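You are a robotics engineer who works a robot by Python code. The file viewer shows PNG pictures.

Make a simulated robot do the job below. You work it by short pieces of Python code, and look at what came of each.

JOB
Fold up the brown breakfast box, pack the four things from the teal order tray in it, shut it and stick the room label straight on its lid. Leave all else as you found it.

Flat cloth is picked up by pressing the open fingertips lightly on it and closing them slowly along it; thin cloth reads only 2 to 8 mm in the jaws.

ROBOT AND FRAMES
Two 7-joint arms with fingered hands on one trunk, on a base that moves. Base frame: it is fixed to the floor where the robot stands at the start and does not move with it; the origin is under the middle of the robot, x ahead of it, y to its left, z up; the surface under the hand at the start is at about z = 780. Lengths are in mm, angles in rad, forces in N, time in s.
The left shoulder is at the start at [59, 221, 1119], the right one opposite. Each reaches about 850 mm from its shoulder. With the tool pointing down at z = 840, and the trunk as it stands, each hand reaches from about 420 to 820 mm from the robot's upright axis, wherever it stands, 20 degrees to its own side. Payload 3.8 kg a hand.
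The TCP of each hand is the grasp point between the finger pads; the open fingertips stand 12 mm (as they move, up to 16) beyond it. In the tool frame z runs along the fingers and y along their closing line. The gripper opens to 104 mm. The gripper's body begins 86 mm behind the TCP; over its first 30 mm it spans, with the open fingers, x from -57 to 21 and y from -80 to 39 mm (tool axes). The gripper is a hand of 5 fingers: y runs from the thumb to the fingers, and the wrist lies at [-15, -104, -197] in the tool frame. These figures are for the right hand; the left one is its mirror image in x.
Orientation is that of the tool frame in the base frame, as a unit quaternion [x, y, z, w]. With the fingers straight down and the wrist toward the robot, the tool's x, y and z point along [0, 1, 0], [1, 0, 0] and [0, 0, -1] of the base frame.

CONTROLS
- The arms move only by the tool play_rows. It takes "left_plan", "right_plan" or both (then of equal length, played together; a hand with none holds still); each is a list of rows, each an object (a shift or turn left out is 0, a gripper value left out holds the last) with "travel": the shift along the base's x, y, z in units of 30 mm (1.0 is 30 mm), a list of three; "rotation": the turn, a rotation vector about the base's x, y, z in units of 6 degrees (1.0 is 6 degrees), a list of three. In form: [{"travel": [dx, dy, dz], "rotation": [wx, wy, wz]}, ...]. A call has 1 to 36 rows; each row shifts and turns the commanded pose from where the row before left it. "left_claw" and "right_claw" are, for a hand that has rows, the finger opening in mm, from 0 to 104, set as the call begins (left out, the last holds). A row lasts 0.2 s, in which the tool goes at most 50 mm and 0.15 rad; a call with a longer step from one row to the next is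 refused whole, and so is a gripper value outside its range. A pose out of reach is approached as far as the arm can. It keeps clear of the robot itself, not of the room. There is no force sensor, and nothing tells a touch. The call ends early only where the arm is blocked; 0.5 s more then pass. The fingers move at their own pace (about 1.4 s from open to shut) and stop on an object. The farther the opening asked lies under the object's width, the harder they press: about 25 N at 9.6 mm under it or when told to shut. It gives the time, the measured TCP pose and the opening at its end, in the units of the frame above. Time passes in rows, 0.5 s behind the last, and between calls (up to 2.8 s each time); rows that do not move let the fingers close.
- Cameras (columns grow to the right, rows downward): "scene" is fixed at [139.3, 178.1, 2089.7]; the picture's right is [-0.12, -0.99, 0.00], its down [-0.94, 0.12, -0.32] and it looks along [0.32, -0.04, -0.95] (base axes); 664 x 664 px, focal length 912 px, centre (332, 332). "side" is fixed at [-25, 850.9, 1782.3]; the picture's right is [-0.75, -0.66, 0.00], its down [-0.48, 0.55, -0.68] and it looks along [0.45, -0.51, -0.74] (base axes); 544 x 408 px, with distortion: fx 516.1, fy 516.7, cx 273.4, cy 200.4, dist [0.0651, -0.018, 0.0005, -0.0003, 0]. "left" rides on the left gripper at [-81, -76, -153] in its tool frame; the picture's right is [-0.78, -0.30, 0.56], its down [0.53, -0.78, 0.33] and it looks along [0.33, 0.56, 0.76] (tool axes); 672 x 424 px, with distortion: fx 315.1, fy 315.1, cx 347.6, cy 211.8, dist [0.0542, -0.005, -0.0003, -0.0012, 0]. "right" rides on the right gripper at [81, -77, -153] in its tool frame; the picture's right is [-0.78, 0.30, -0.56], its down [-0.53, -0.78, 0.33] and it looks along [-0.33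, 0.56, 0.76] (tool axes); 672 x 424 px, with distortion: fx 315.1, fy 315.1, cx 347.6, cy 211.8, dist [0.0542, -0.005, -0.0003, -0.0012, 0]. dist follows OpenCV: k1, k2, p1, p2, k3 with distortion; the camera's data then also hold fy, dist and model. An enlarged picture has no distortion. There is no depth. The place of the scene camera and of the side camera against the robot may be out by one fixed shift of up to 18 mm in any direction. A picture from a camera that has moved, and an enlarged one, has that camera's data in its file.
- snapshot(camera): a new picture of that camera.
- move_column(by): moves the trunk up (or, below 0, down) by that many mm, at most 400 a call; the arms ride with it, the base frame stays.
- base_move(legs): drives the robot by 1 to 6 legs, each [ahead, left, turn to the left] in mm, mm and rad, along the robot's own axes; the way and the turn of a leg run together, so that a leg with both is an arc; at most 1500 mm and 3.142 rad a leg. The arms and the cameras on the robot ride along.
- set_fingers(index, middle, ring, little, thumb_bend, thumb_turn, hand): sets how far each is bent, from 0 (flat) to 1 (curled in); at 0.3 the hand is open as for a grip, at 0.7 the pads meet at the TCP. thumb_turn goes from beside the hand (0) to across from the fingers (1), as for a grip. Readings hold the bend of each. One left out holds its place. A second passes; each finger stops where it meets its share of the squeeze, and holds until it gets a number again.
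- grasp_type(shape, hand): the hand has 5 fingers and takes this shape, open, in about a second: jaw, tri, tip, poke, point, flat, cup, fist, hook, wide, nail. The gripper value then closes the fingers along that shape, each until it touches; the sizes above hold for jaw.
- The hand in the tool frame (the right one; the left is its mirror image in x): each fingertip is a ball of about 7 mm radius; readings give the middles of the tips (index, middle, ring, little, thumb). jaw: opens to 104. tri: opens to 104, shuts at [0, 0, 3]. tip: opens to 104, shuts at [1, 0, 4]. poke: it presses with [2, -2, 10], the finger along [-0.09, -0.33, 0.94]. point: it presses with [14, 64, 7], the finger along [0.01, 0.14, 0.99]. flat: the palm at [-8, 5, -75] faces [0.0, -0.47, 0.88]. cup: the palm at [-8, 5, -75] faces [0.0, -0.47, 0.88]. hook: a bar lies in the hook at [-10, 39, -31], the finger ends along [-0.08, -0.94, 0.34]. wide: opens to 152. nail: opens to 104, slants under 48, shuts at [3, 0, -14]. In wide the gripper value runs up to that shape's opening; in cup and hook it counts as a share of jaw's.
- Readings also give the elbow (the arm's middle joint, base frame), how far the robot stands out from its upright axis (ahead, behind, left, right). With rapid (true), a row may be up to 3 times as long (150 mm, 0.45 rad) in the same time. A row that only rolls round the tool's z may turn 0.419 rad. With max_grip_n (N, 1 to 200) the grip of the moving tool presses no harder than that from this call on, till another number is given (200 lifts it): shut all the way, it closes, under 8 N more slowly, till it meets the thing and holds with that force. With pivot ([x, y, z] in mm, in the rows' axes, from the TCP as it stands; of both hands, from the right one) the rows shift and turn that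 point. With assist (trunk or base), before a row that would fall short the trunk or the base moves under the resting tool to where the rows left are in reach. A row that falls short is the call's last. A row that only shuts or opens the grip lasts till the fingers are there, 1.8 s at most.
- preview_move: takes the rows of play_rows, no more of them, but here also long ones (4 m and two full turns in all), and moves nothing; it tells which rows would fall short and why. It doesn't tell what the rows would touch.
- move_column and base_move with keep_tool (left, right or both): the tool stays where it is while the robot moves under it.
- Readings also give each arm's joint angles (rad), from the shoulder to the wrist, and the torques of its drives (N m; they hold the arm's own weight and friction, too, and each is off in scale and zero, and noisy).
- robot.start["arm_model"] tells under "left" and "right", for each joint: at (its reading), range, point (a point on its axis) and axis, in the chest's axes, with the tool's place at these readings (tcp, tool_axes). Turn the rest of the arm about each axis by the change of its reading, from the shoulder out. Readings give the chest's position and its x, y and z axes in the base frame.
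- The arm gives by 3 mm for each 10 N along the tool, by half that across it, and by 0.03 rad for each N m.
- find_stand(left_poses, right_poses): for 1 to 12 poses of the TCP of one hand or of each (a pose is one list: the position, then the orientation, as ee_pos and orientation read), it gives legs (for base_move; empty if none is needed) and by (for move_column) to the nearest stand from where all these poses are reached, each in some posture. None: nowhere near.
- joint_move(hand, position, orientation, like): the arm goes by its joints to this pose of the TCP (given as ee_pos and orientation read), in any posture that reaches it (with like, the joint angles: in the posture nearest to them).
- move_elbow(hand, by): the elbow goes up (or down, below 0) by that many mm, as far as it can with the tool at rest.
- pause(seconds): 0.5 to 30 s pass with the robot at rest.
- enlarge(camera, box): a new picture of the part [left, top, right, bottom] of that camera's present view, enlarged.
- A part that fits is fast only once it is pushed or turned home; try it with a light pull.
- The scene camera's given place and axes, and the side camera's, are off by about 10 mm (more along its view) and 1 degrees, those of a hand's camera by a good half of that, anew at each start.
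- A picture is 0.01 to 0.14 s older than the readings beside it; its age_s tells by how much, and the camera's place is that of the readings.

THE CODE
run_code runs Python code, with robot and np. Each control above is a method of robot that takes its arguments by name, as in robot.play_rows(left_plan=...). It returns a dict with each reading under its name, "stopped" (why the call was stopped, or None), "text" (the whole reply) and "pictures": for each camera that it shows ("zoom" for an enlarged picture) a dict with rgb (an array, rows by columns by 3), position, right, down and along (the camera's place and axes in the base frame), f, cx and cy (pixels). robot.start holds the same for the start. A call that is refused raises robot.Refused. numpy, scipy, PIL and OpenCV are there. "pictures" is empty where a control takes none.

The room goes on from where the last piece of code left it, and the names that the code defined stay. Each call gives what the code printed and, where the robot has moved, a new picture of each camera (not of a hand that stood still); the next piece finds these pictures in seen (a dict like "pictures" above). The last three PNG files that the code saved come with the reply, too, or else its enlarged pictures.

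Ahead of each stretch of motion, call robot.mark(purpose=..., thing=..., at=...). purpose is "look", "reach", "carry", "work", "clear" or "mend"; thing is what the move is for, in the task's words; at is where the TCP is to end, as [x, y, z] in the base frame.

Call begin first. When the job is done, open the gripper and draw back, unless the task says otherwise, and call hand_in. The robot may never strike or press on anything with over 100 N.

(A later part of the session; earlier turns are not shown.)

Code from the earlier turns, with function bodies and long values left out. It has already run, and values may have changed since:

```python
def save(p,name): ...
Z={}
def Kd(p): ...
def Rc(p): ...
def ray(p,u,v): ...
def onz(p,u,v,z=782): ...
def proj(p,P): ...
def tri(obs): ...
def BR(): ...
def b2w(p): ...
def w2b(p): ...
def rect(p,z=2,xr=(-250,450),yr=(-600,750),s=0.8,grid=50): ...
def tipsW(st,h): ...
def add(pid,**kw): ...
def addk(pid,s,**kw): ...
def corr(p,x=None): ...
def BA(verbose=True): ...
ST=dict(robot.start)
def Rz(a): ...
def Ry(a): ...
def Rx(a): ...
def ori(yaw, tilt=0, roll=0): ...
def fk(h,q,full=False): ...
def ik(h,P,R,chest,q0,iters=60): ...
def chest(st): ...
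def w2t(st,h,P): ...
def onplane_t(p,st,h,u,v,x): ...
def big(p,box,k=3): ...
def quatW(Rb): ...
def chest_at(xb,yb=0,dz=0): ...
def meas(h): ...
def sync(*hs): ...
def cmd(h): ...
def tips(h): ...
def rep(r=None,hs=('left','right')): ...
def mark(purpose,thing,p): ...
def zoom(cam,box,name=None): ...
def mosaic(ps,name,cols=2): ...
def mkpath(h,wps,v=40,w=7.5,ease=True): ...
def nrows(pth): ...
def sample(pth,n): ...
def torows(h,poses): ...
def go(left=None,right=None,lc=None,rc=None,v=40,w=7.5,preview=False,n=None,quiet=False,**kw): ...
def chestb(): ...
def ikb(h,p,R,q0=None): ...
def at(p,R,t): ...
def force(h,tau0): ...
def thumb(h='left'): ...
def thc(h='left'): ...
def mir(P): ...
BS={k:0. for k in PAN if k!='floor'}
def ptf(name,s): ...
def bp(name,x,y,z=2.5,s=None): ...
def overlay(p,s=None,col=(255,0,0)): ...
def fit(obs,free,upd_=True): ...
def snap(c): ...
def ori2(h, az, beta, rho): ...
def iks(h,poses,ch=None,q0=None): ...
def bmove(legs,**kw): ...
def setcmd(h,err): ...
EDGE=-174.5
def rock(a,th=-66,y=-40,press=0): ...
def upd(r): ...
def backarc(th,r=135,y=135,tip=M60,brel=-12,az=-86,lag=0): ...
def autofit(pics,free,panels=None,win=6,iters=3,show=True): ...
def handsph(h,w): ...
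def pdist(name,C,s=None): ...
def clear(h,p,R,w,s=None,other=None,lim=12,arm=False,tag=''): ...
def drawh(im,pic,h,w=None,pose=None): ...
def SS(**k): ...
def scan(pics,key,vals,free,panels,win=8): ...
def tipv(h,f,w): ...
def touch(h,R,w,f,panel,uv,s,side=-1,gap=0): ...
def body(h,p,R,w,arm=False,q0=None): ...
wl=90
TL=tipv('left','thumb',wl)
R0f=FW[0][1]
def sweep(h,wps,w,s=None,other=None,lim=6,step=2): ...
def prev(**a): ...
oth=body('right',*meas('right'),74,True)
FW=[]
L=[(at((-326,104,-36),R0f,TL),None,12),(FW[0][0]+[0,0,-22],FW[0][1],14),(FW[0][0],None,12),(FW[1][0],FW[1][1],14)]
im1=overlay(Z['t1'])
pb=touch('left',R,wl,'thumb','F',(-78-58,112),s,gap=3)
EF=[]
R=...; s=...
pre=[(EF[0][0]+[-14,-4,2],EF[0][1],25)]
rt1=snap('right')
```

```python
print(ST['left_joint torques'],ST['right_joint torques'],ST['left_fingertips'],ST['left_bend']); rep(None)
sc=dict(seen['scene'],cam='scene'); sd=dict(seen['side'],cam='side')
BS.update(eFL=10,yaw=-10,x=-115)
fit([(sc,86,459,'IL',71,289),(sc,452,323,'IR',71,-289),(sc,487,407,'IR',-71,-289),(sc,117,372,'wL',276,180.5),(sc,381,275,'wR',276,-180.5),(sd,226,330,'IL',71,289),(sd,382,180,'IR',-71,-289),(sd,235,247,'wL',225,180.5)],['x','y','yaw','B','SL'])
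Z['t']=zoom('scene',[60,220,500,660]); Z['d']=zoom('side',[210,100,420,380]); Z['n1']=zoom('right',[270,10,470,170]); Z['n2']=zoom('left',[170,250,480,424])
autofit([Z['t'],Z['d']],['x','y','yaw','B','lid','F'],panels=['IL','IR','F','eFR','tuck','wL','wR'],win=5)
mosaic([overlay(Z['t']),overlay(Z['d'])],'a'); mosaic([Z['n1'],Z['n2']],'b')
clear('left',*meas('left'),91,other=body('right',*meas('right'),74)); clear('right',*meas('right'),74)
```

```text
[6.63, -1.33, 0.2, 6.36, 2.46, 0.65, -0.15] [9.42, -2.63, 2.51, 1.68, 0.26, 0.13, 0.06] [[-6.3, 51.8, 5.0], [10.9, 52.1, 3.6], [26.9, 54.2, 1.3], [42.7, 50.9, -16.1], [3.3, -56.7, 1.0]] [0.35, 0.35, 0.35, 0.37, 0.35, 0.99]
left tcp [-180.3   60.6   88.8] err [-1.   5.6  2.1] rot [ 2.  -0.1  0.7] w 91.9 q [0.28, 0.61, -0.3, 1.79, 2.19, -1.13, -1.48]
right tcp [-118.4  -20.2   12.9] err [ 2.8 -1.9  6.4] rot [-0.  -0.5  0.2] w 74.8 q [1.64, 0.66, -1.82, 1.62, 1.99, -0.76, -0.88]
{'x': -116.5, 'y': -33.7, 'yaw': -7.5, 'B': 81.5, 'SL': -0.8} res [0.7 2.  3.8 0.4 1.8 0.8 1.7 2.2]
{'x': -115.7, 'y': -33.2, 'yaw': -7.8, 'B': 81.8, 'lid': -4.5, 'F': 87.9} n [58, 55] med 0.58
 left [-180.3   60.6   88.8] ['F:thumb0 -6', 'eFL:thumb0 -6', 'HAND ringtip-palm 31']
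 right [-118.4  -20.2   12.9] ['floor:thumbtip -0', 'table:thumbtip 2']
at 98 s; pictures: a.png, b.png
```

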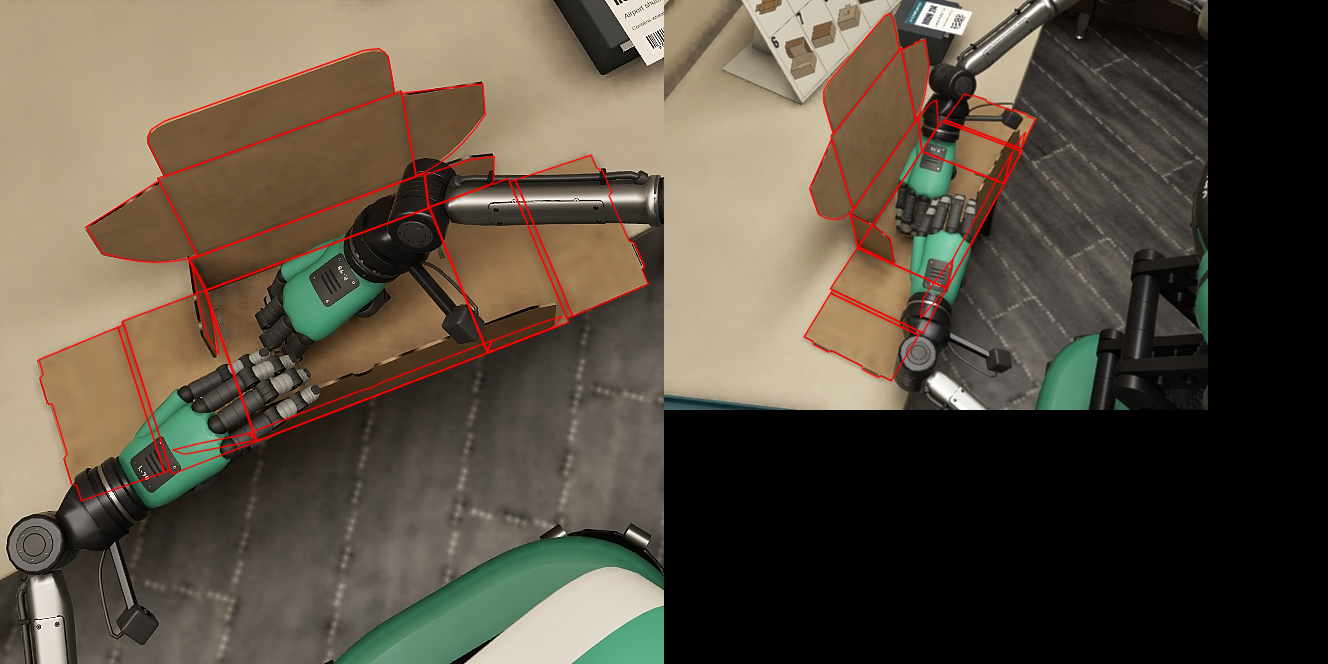

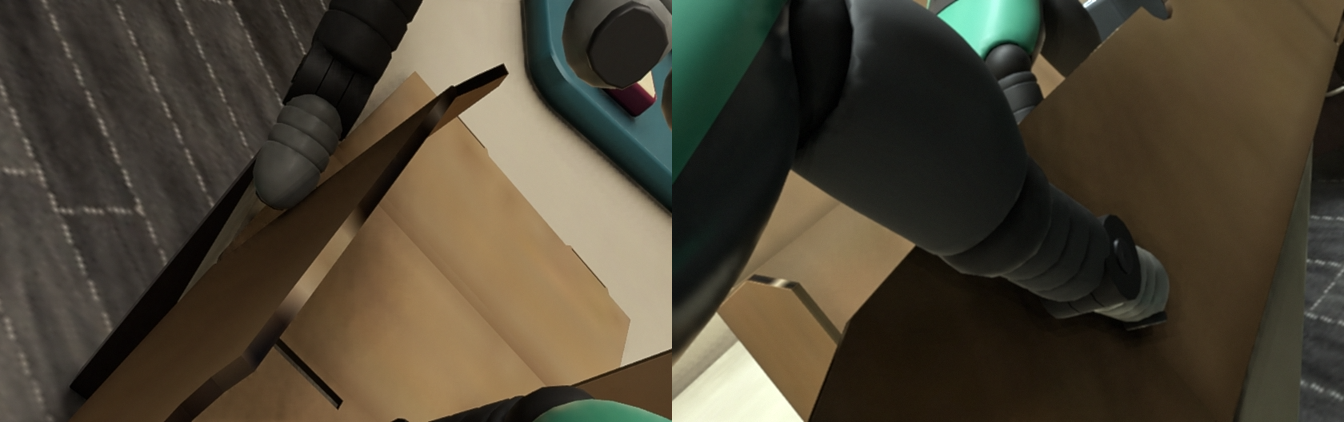

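```python
BS.update(F=88,eFL=0)
Rq=ori(94,0,12); TI=tipv('right','index',76); TT=tipv('right','thumb',76)
pq=at((-206.5,8,17),Rq,TI); print('tips',pq+Rq@TI,pq+Rq@TT)
tgt=SS(x=-137,y=-33,yaw=0)
clear('right',pq,Rq,76,tgt,arm=True); iks('right',[(pq,Rq)])
Rl=ori2('left',-50,32,0); pl=at((-255,150,32),Rl,TL)
L=[(cmd('left')[0]+[-30,25,0],ori2('left',-76,32,0),20),(pl,Rl)]
iks('left',[(pl,Rl)]); clear('left',pl,Rl,wl,tgt,other=body('right',pq,Rq,76,True))
mark('mend','brown breakfast box',pq)
go(left=L,quiet=True)
r=go(right=[(cmd('right')[0]+[0,0,14],None,7),(pq+[42,0,0],Rq,18),(pq+[20,0,0],None,11),(pq,None,8),(pq,None,8,1)])
BS.update(x=-137,y=-33,yaw=0)
Z['t']=zoom('scene',[60,220,500,660]); Z['d']=zoom('side',[210,100,420,380])
autofit([Z['t'],Z['d']],['x','y','yaw','B','F'],panels=['IL','IR','F','eFR','tuck','wL','wR'],win=10,iters=5)
mosaic([overlay(Z['t']),overlay(Z['d'])],'a')
```

```text
tips [-206.5    8.    17. ] [-194.2  -81.9   16.5]
 right [-196.8  -36.4   19.2] ['floor:ringtip 4', 'F:indextip 1', 'table:ringtip 6']
[-196.8  -36.4   19.2] [1.15, 0.74, -1.23, 1.77, 1.71, -1.2, -0.71] 0.0 0.0 elbow [-341.9 -391.8  218. ] wrist [-133.9 -136.7  209. ]
[-238.6  130.4   78. ] [-0.46, 0.14, 0.24, 2.27, 1.86, -0.97, -1.51] 0.0 0.0 elbow [-696.9  269.1   90.5] wrist [-370.2  310.7   93.9]
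 left [-238.6  130.4   78. ] []
11 rows
right tcp [-194.   -38.8   19.1] err [ 2.8 -2.4 -0.1] rot [ 0.1 -0.   0.2] w 76.0 q [1.64, 0.76, -1.82, 1.78, 2.07, -0.9, -0.83]
{'x': -137.6, 'y': -32.1, 'yaw': -4.7, 'B': 81.6, 'F': 83.1} n [84, 70] med 0.59
at 102 s; pictures: scene, right, left, side, a.png
```

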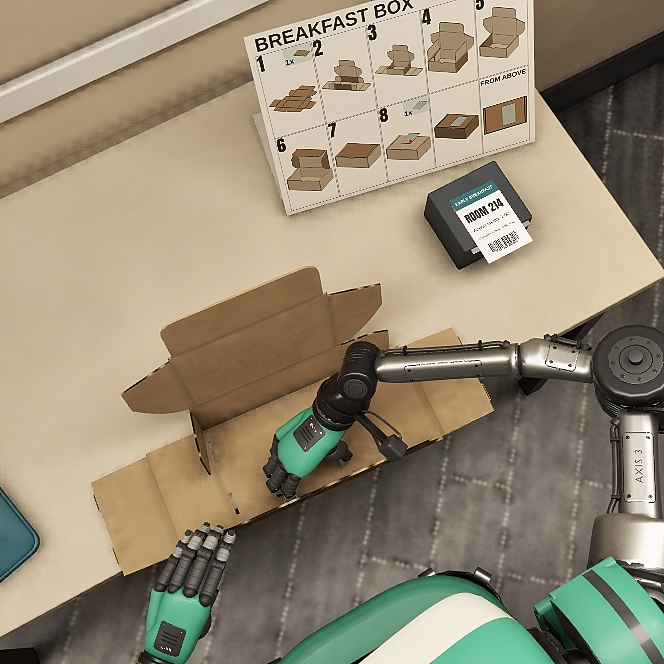

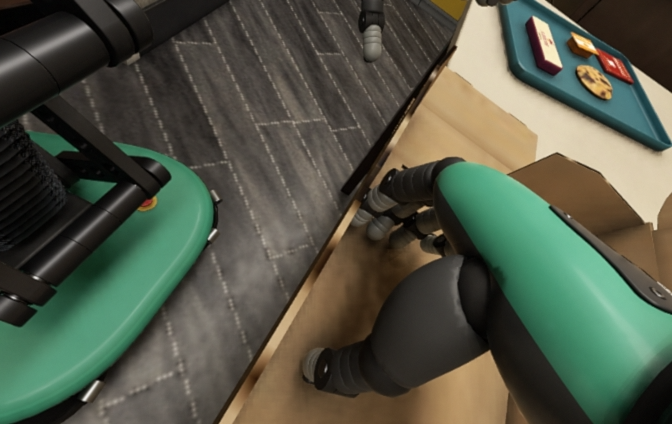

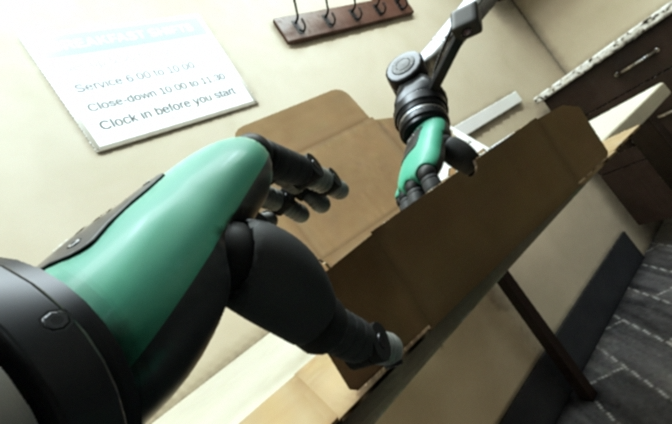

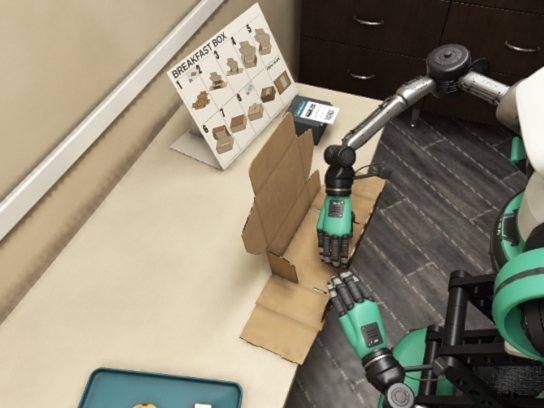

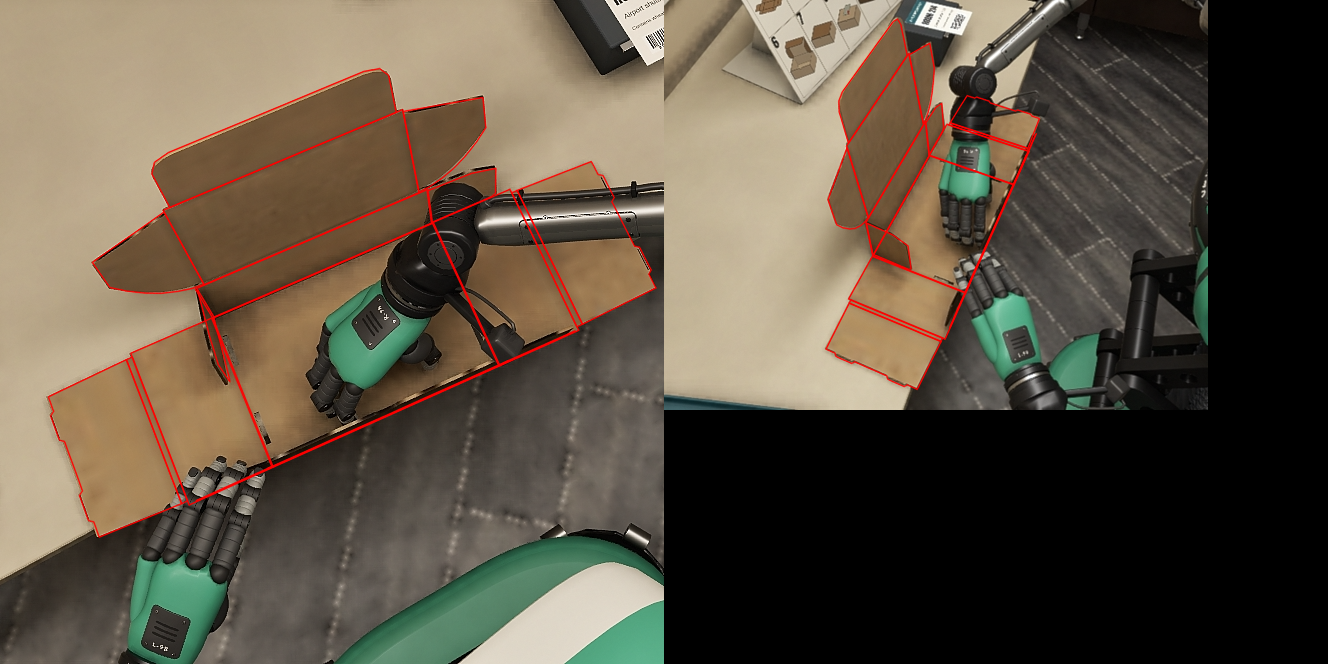

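```python
print(tips('right')[0],bp('F',-95,95,2.5))
p1=at((-196,62,17),Rq,TI); p2=at((-215.5,62,17),Rq,TI)
clear('right',p2,Rq,76,SS(x=-147,yaw=-2),other=body('left',*meas('left'),91))
mark('mend','brown breakfast box',p2)
r=go(right=[(p1,None,20),(p2,None,6),(p2,None,6,1)])
BS.update(x=-146,yaw=-2.5)
Z['t']=zoom('scene',[60,220,500,660]); Z['d']=zoom('side',[210,100,420,380])
autofit([Z['t'],Z['d']],['x','y','yaw','B','F'],panels=['IL','IR','F','eFR','tuck','wL','wR'],win=8,iters=5)
print('overhang L,R',EDGE-bp('IL',-71,289)[0],EDGE-bp('IR',-71,-289)[0])
Rh=ori(90+BS['yaw'],1); ph=bp('floor',8,-22,0)+[0,0,14]
mark('reach','brown breakfast box',ph)
r=go(right=[(ph+[-25,8,12],Rh,25),(ph+[0,0,5],None,14),(ph+[0,0,-9],None,4)]); print(tips('right')[[0,1,4]],ST['right_joint torques'])
Z['t']=zoom('scene',[60,220,500,660]); Z['d']=zoom('side',[210,100,420,380])
autofit([Z['t'],Z['d']],['x','y','yaw','B','F','eFL'],panels=['IL','IR','F','eFR','eFL','tuck','wL','wR'],win=4)
mosaic([overlay(Z['t']),overlay(Z['d'])],'a')
```

```text
[-203.5    5.6   16.6] [-208.6   69.    18.5]
 right [-205.8   17.6   19.2] ['floor:ringtip 4', 'F:indextip 0', 'table:ringtip 8']
9 rows
right tcp [-204.3   14.6   18.8] err [ 1.5 -3.  -0.4] rot [0.1 0.1 0.1] w 76.7 q [1.64, 0.62, -1.83, 1.75, 2.03, -0.84, -0.71]
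{'x': -147.3, 'y': -31.3, 'yaw': -1.9, 'B': 81.7, 'F': 83.9} n [81, 67] med 0.45
overhang L,R 34.19291730312648 53.299591317240186
10 rows
right tcp [-137.2  -55.6   12.9] err [ 2.8 -2.   7.9] rot [-0.4 -0.3  0.1] w 74.3 q [1.67, 0.8, -1.86, 1.76, 1.94, -0.73, -0.83]
[[-141.3  -10.4    9.6]
 [-124.9  -11.6   10.8]
 [-138.6 -103.6   10.4]] [10.48, 0.81, 1.58, -0.22, -0.51, -0.08, -0.13]
{'x': -147.4, 'y': -31.2, 'yaw': -1.9, 'B': 81.6, 'F': 84.0, 'eFL': 1.7} n [84, 74] med 0.51
at 107 s; pictures: scene, right, side, a.png
```

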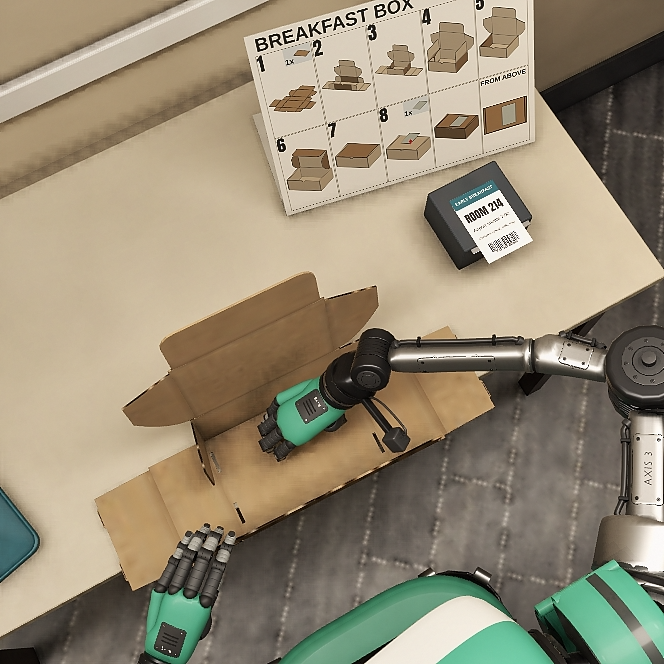

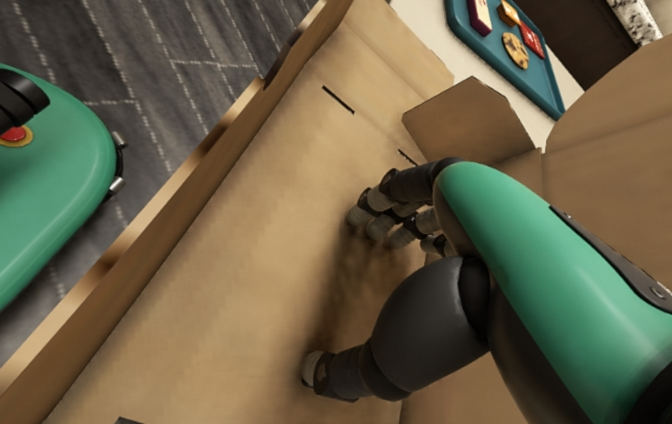

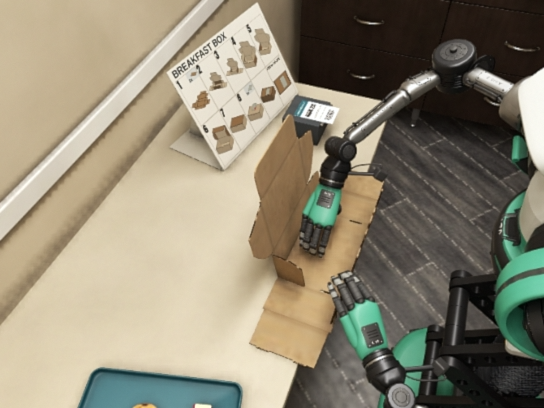

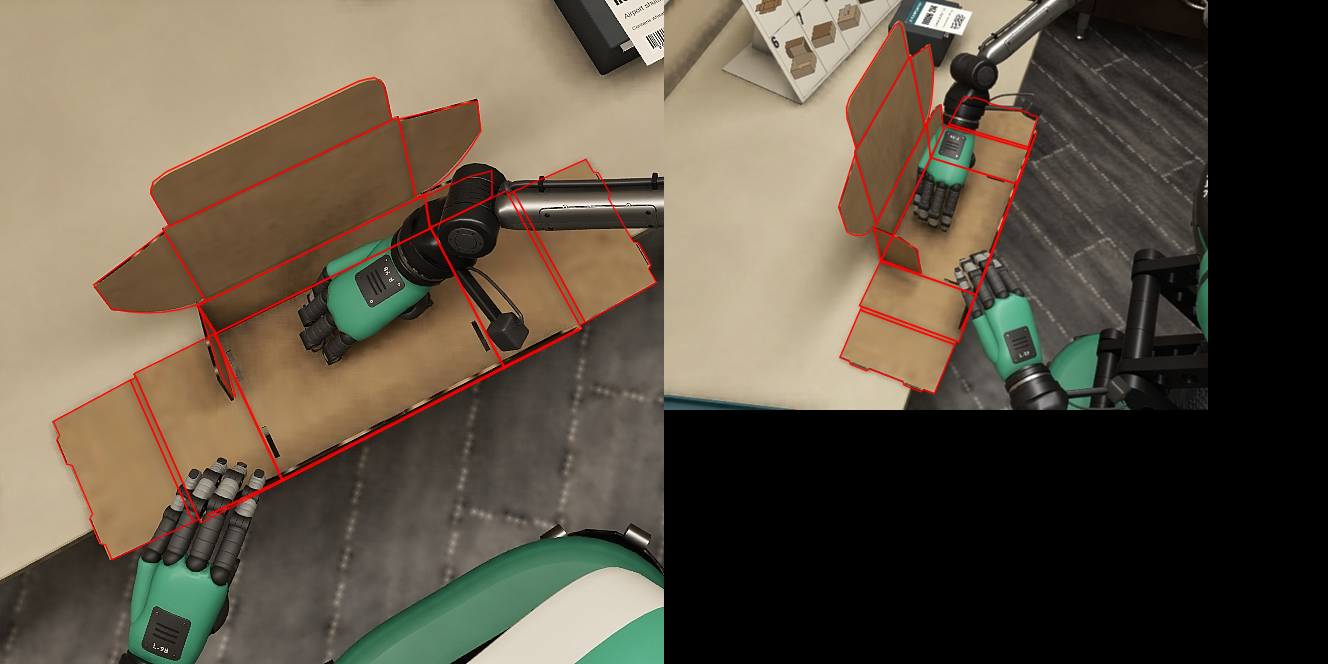

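```python
Z['n1']=zoom('left',[310,290,460,400])
oth=body('right',*meas('right'),74,True)
def earF(e,az,be,rr,h=19,F=87):
    s=SS(F=F,eFL=e); R=ori2('left',az,be,0); return touch('left',R,wl,'thumb','eFL',(-78-h,116+rr),s),s
EF=[]
for e,az,be,rr,F in [(0,-50,30,57,84),(18,-52,30,57,86),(36,-55,30,56,87),(55,-60,30,55,88),(78,-68,30,53,88),(102,-78,30,52,87),(130,-86,30,50,85)]:
    (p,R),s=earF(e,az,be,rr,F=F); EF.append((p,R)); clear('left',p,R,wl,s,oth,arm=True,tag=str(e))
mark('work','brown breakfast box',EF[-1][0])
r=go(left=[(EF[0][0]+[-10,0,0],EF[0][1],14)]+[(p,R,8) for p,R in EF[:3]])
Z['t']=zoom('scene',[100,400,340,640]); Z['n2']=zoom('right',[230,0,470,180]); Z['n3']=zoom('left',[280,260,480,424])
BS.update(eFL=36,F=87); mosaic([Z['n1'],overlay(Z['n2']),Z['n3'],overlay(Z['t'])[:424]],'a')
```

```text
0 left [-214.6  126.3   66.3] ['eFL:thumbtip -0']
18 left [-196.7  125.    67.9] ['eFL:thumbtip -0']
36 left [-181.1  117.1   68.7] ['eFL:thumbtip -0']
55 left [-168.7  103.8   68.7] ['eFL:thumbtip -0']
78 left [-162.5   82.8   69.1] ['eFL:thumbtip 0']
102 left [-165.    59.7   70. ] ['eFL:thumbtip 0']
130 left [-178.7   36.4   71.1] ['eFL:thumbtip 0', 'HAND ringtip-palm 23']
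9 rows
left tcp [-183.6  115.    70. ] err [-2.6 -2.1  1.3] rot [-0.2 -0.2  0.4] w 88.5 q [-0.23, 0.51, 0.0, 2.06, 2.18, -0.74, -1.66]
at 110 s; pictures: scene, left, side, a.png
```

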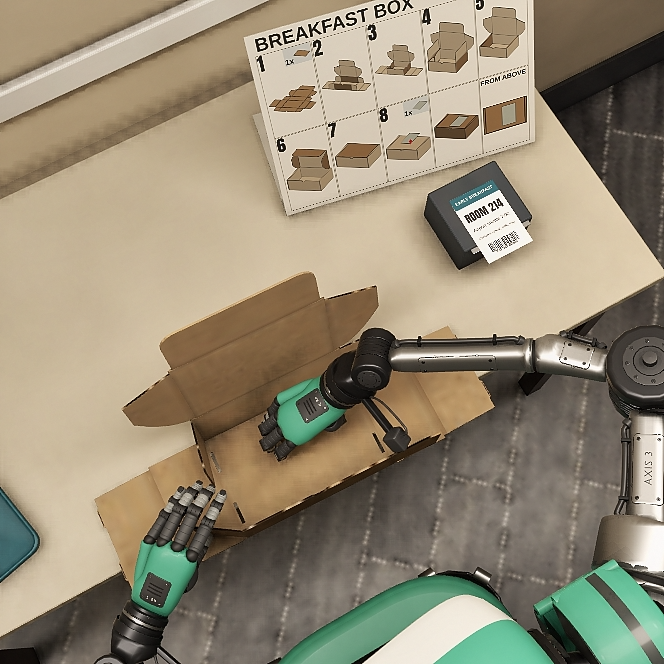

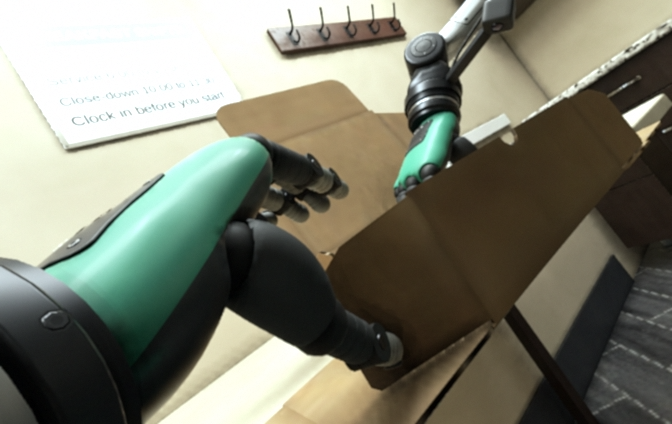

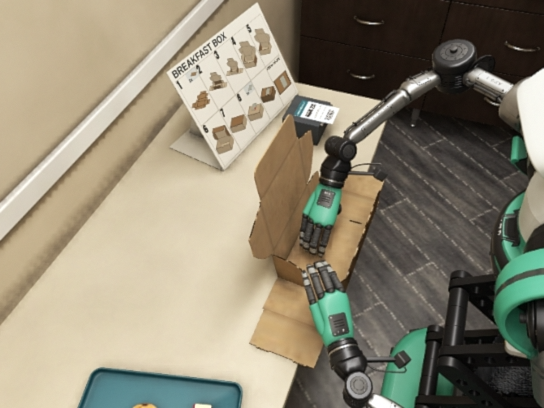

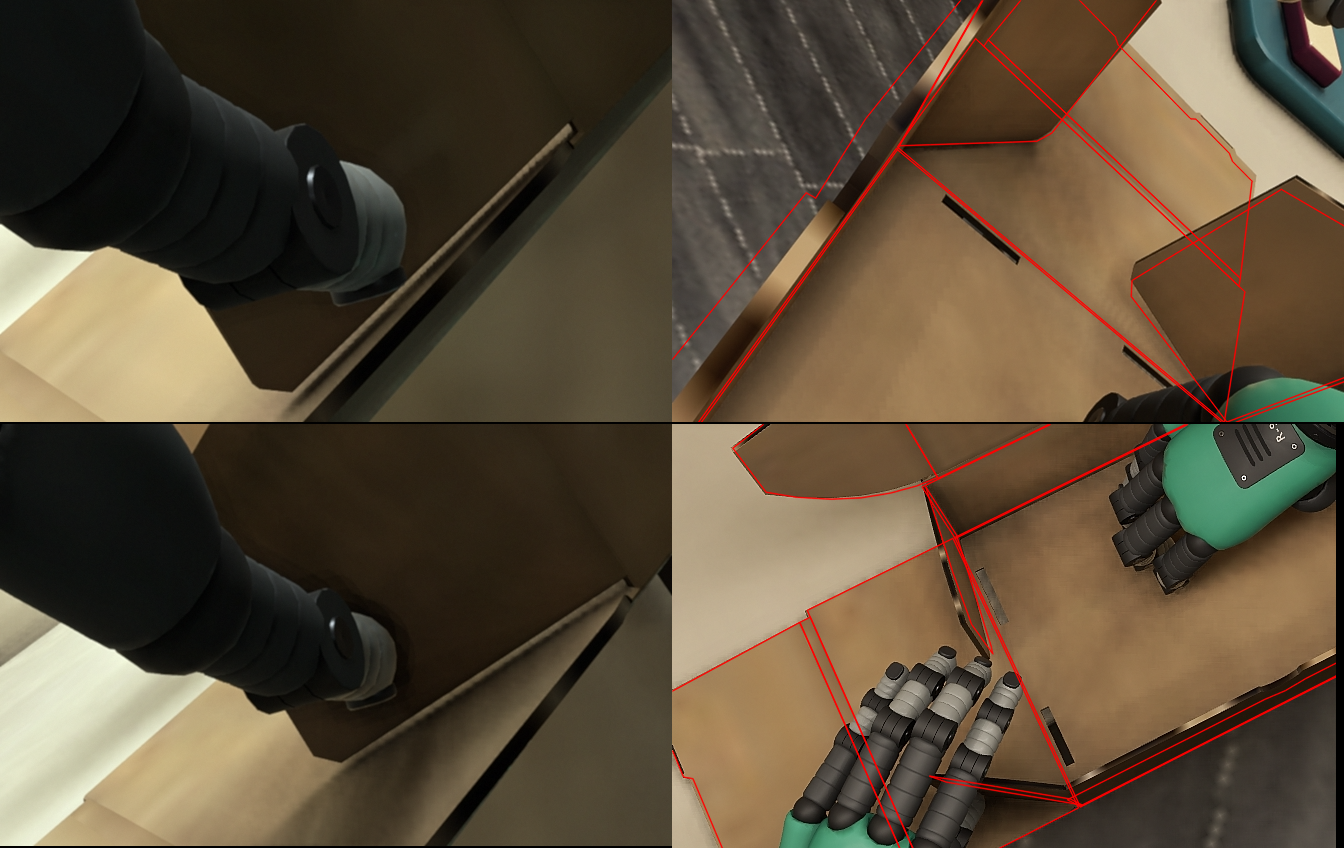

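```python
(pE,RE),s=earF(133,-86,30,50,F=85)
r=go(left=[(p,R,13) for p,R in EF[3:6]]+[(pE,RE,12)])
Z['n2']=zoom('right',[230,0,470,180]); BS.update(eFL=133,F=85); im=overlay(Z['n2'])
mark('clear','brown breakfast box',pE+[0,90,0])
r=go(left=[(EF[5][0],EF[5][1],22),(EF[4][0]+[-10,25,4],None,25),(EF[4][0]+[-22,80,12],ori2('left',-72,28,0),30)])
Z['t']=zoom('scene',[60,220,500,660]); Z['d']=zoom('side',[210,100,420,380]); Z['n3']=zoom('right',[230,0,560,210])
BS.update(eFL=85,eBL=80,F=85)
autofit([Z['t'],Z['d'],Z['n3']],['x','y','yaw','B','F','eFL','eBL'],panels=['IL','IR','F','eFR','eFL','eBL','tuck','wL','wR'],win=6)
mosaic([im,overlay(Z['n3']),overlay(Z['t'])[200:624],overlay(Z['d'])],'a')
```

```text
9 rows
left tcp [-181.3   33.6   72.6] err [-1.1 -0.7  1.7] rot [ 0.2 -0.4  0.3] w 91.2 q [0.27, 0.51, -0.33, 1.72, 2.19, -1.14, -1.56]
7 rows
left tcp [-185.2  160.4   84.6] err [-0.7 -2.3  3.5] rot [-0.  -0.2  0.2] w 91.1 q [-0.03, 0.64, 0.02, 1.82, 2.37, -1.14, -1.63]
{'x': -147.3, 'y': -31.3, 'yaw': -2.0, 'B': 81.7, 'F': 83.0, 'eFL': 87.3, 'eBL': 79.8} n [94, 75, 9] med 0.63
at 114 s; pictures: scene, right, left, side, a.png
```

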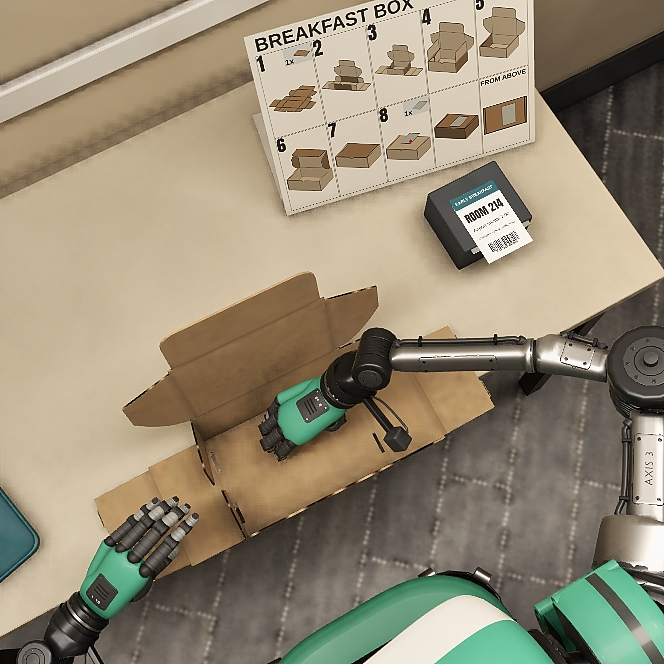

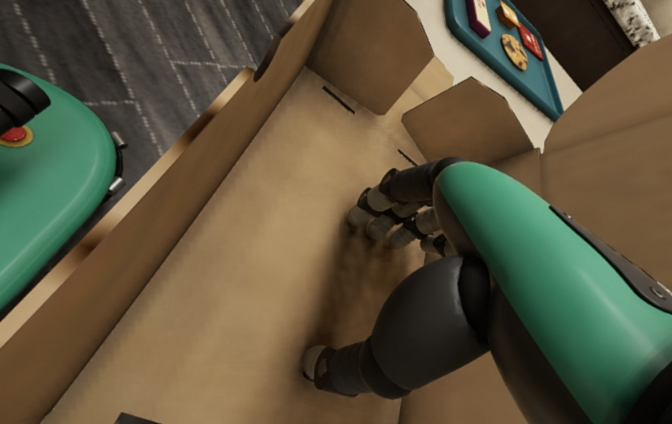

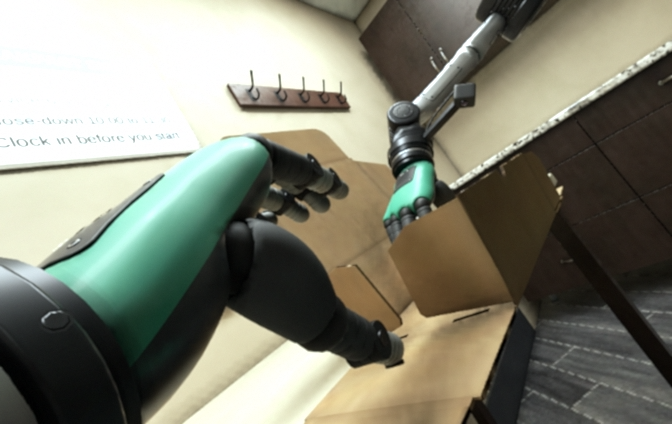

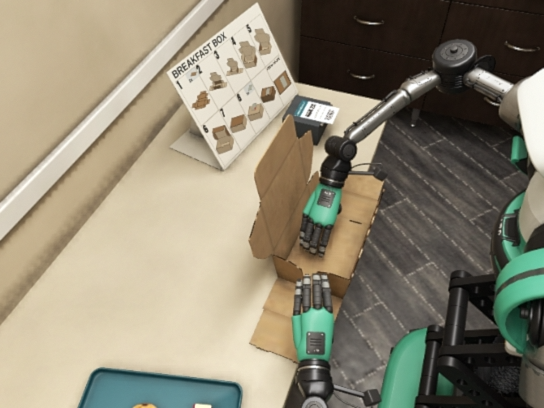

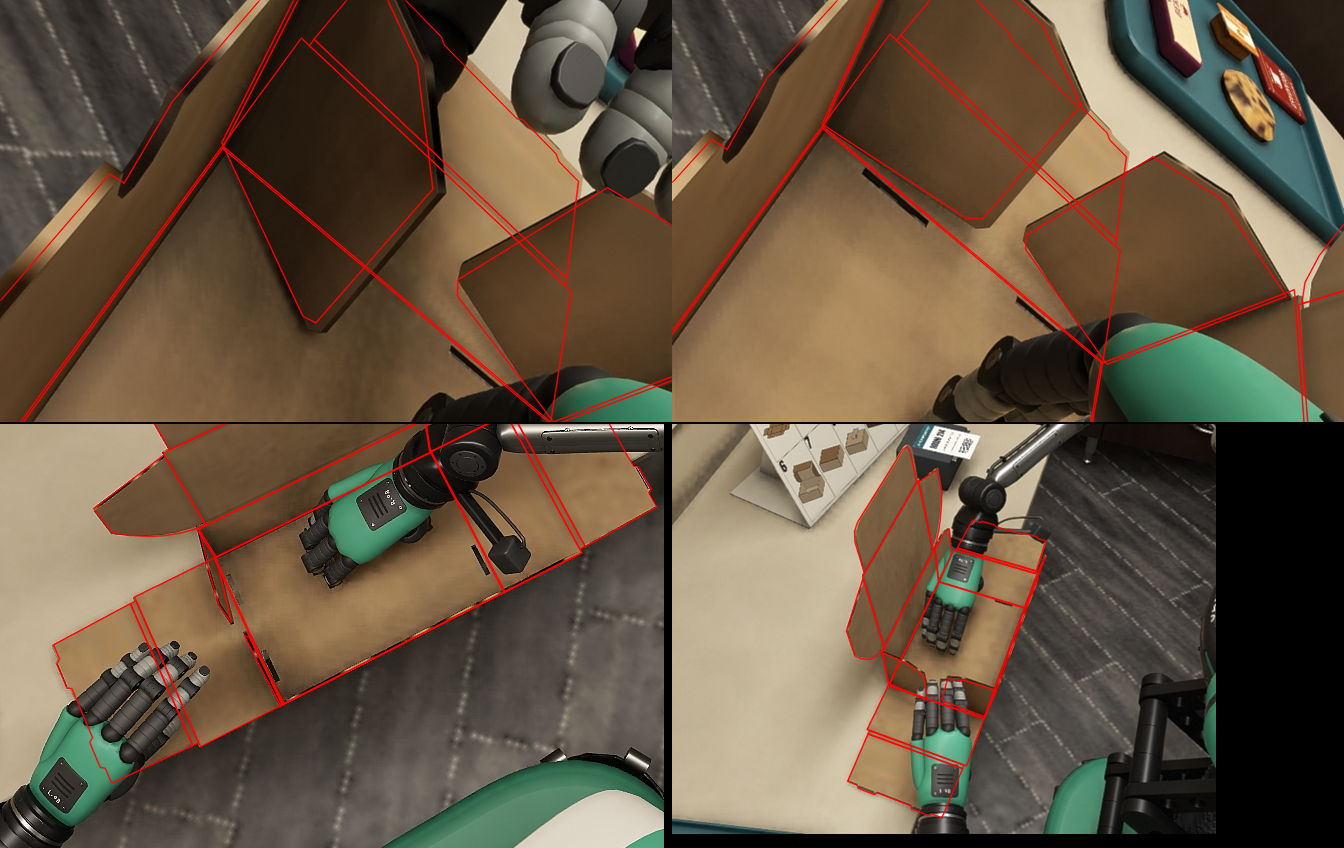

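```python
Rh=ori(90+BS['yaw'],1); ph=bp('floor',6,-60,0)+[0,0,14]; oth=body('right',ph,Rh,74,True)
clear('right',ph,Rh,74,SS(SL=90,spL=50,IL=50),lim=15)
P1=[]
for a,az,be,x,y in [(0,-66,22,-55,268),(15,-68,22,-55,268),(32,-74,22,-50,268),(50,-80,22,-40,268),(70,-86,24,-28,268),(92,-90,26,-20,266)]:
    s=SS(SL=min(a,90),spL=max(0,a-90)*2,IL=0); R=ori2('left',az,be,0)
    p,R=touch('left',R,wl,'thumb','IL',(x,y),s); P1.append((p,R)); clear('left',p,R,wl,s,oth,arm=True,tag=str(a))
iks('left',P1)
R1=P1[0][1]; t1=P1[0][0]+R1@TL; print(t1,bp('IL',-71,289))
L=[(at((-232,262,28),R1,TL),R1),(at((-238,272,0),R1,TL),None,20),(at((-232,270,-34),R1,TL),None,16),(P1[0][0]+[0,0,-14],None,16)]
sweep('left',L,wl,lim=12)
Rp=[(cmd('right')[0]+[0,0,16],None,9),(ph+[0,0,7],Rh,16),(ph+[0,0,-9],None,5)]
mark('reach','brown breakfast box',L[-1][0])
r=go(left=L,right=Rp); print(thumb(),tips('right')[[0,4]])
r=go(left=[(P1[0][0],None,10),(P1[1][0],P1[1][1],16)])
BS.update(SL=15); Z['t']=zoom('scene',[60,220,500,660]); Z['d']=zoom('side',[210,100,420,380])
mosaic([overlay(Z['t']),overlay(Z['d'])],'a')
```

```text
right [-143.4  -91.5   14. ] ['floor:thumbtip 1', 'SR:thumbtip 9', 'table:thumbtip 4']
0 left [-186.   222.7   21.7] ['IL:thumb1 -0', 'table:thumbtip 11']
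15 left [-186.5  222.7   70.2] ['IL:thumb1 0']
32 left [-183.8  205.6  120.1] ['IL:thumb1 -0']
50 left [-176.6  174.   160.6] ['IL:thumbtip -0']
70 left [-167.8  128.   188.6] ['IL:thumbtip -0']
92 left [-163.    70.7  198.3] ['IL:thumbtip -0']
[-186.   222.7   21.7] [0.04, 0.25, 0.36, 1.52, 2.12, -1.55, -1.67] 0.0 0.0 elbow [-561.   305.4   57.1] wrist [-262.6  431.8   -1.3]
[-186.5  222.7   70.2] [0.03, 0.27, 0.38, 1.65, 2.13, -1.53, -1.53] 0.0 0.0 elbow [-561.3  311.9   59.1] wrist [-255.8  434.3   47.3]
[-183.8  205.6  120.1] [0.1, 0.31, 0.34, 1.73, 2.15, -1.53, -1.38] 0.0 0.0 elbow [-542.1  322.3   62.4] wrist [-230.6  423.2   97.1]
[-176.6  174.   160.6] [0.2, 0.33, 0.26, 1.77, 2.15, -1.51, -1.27] 0.0 0.0 elbow [-513.8  324.5   65.5] wrist [-200.4  395.3  137.7]
[-167.8  128.   188.6] [0.32, 0.34, 0.13, 1.79, 2.11, -1.47, -1.18] 0.0 0.0 elbow [-480.3  323.6   71.7] wrist [-168.4  351.3  173.4]
[-163.    70.7  198.3] [0.41, 0.31, -0.03, 1.79, 2.05, -1.4, -1.15] 0.0 0.0 elbow [-455.9  313.    75.5] wrist [-148.1  293.9  190.9]
[-193.   238.4  -28. ] [-208.2  260.     0.2]
sweep left 11 {'IL': (9, 'thumb1', 10), 'table': (11, 'thumbtip', 10)}
11 rows
left tcp [-186.5  220.8   10.4] err [-0.6 -2.   2.7] rot [ 0.3 -0.4  0.1] w 91.1 q [-0.02, 0.48, 0.13, 1.48, 2.39, -1.39, -1.85]
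right tcp [-142.8  -94.4   13.5] err [ 0.6 -2.9  8.5] rot [-0.6 -0.2 -0.2] w 75.8 q [1.66, 0.91, -1.85, 1.79, 1.97, -0.76, -0.91]
[-193.   236.8  -39.9] [[-147.1  -47.7    9.7]
 [-145.8 -141.8   11.1]]
6 rows
left tcp [-189.   219.8   72.7] err [-2.4 -2.9  2.5] rot [0.3 0.1 0.1] w 91.1 q [-0.06, 0.55, 0.18, 1.66, 2.43, -1.32, -1.7]
at 119 s; pictures: scene, right, left, side, a.png
```

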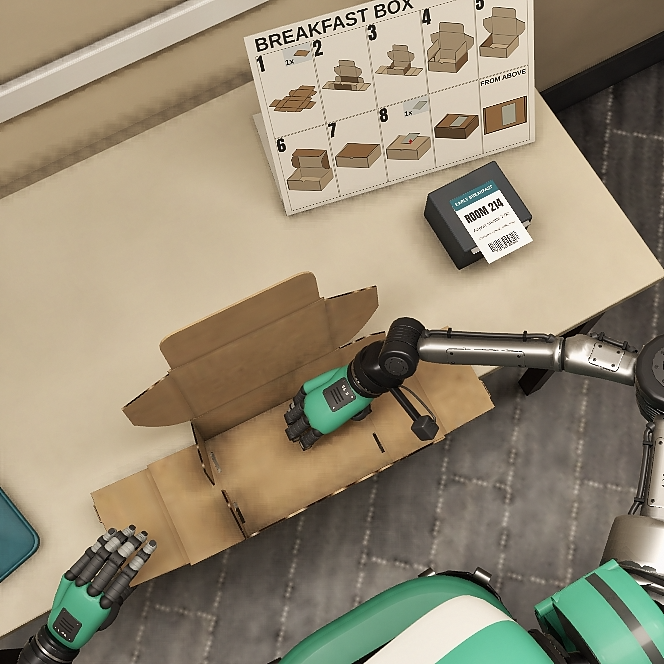

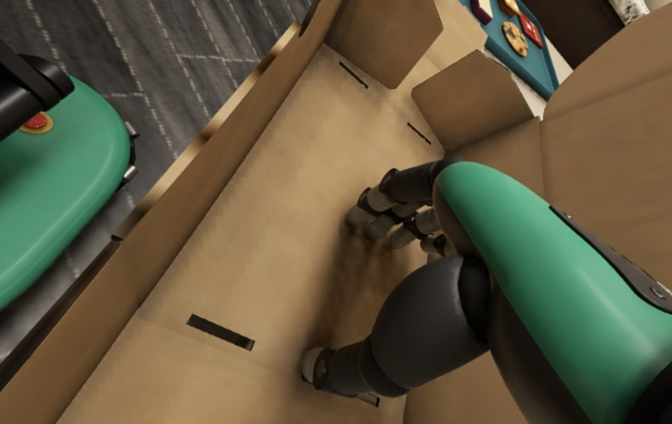

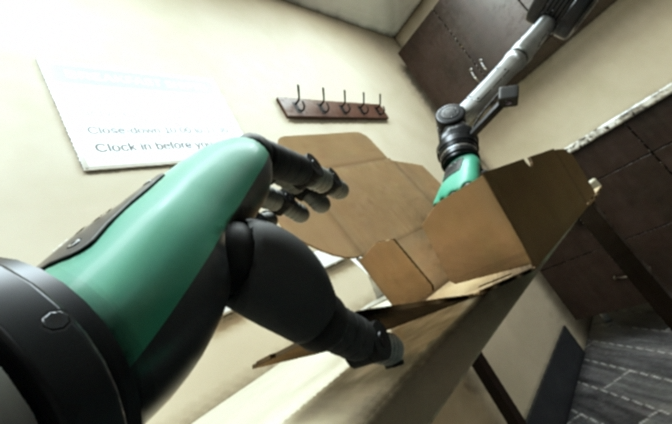

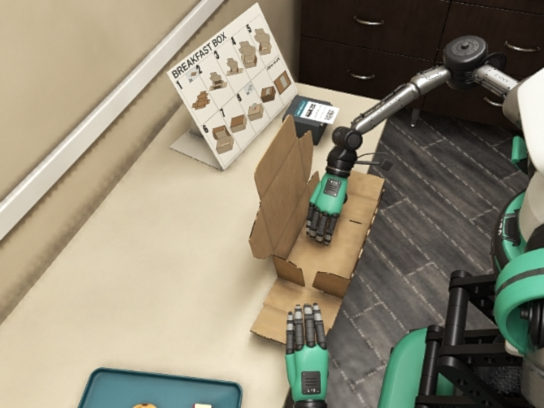

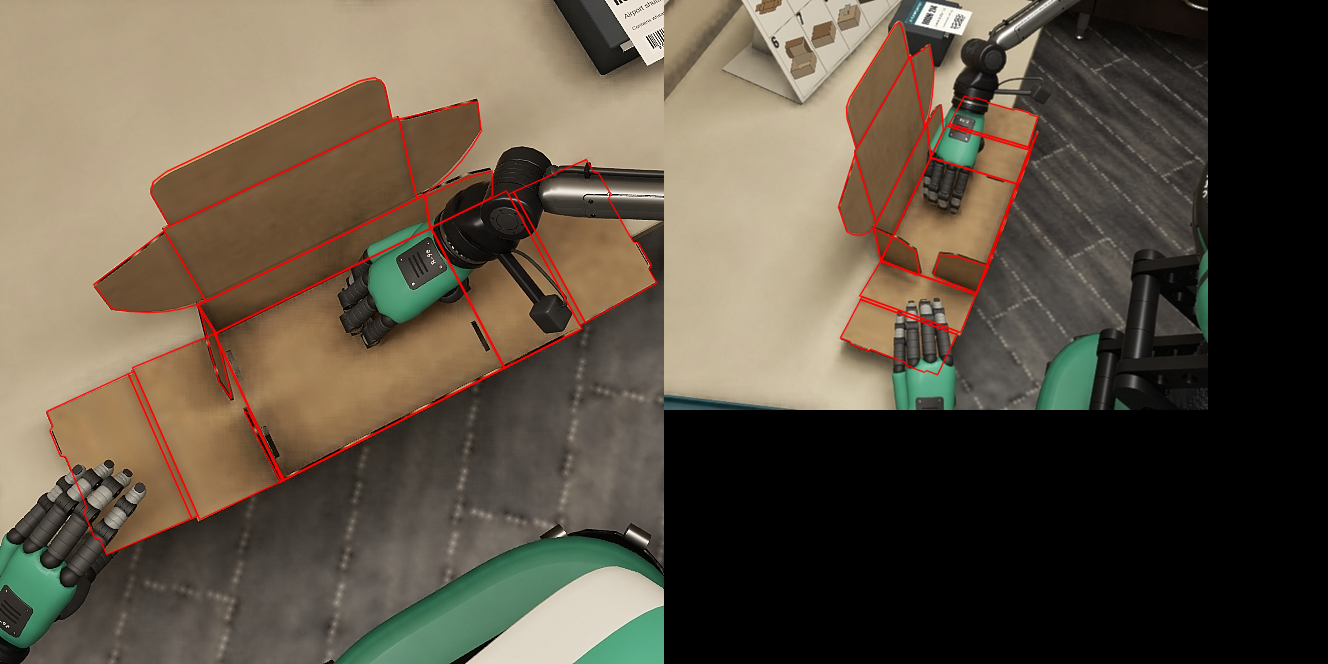

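```python
s=SS(SL=90,spL=12,IL=12); R=ori2('left',-91,28,0); pe=touch('left',R,wl,'thumb','IL',(-16,266),s); clear('left',*pe,wl,s,oth,arm=True)
mark('work','brown breakfast box',pe[0])
r=go(left=[(p,R_,22) for p,R_ in P1[2:]]+[(pe[0],pe[1],14)])
BS.update(SL=90,spL=12,IL=12,eFL=90,eBL=90); Z['t']=zoom('scene',[100,330,400,630]); Z['d']=zoom('side',[220,180,400,380]); rt=snap('right')
mosaic([overlay(Z['t'])[120:544],overlay(Z['d']),overlay(rt)],'a')
```

```text
left [-160.2   47.8  195.4] ['IL:thumbtip 0']
13 rows
left tcp [-160.1   45.3  197.1] err [ 0.1 -2.5  1.7] rot [ 0.4 -0.   0.1] w 90.1 q [0.51, 0.56, -0.31, 1.79, 2.26, -1.17, -1.26]
at 122 s; pictures: scene, left, side, a.png
```

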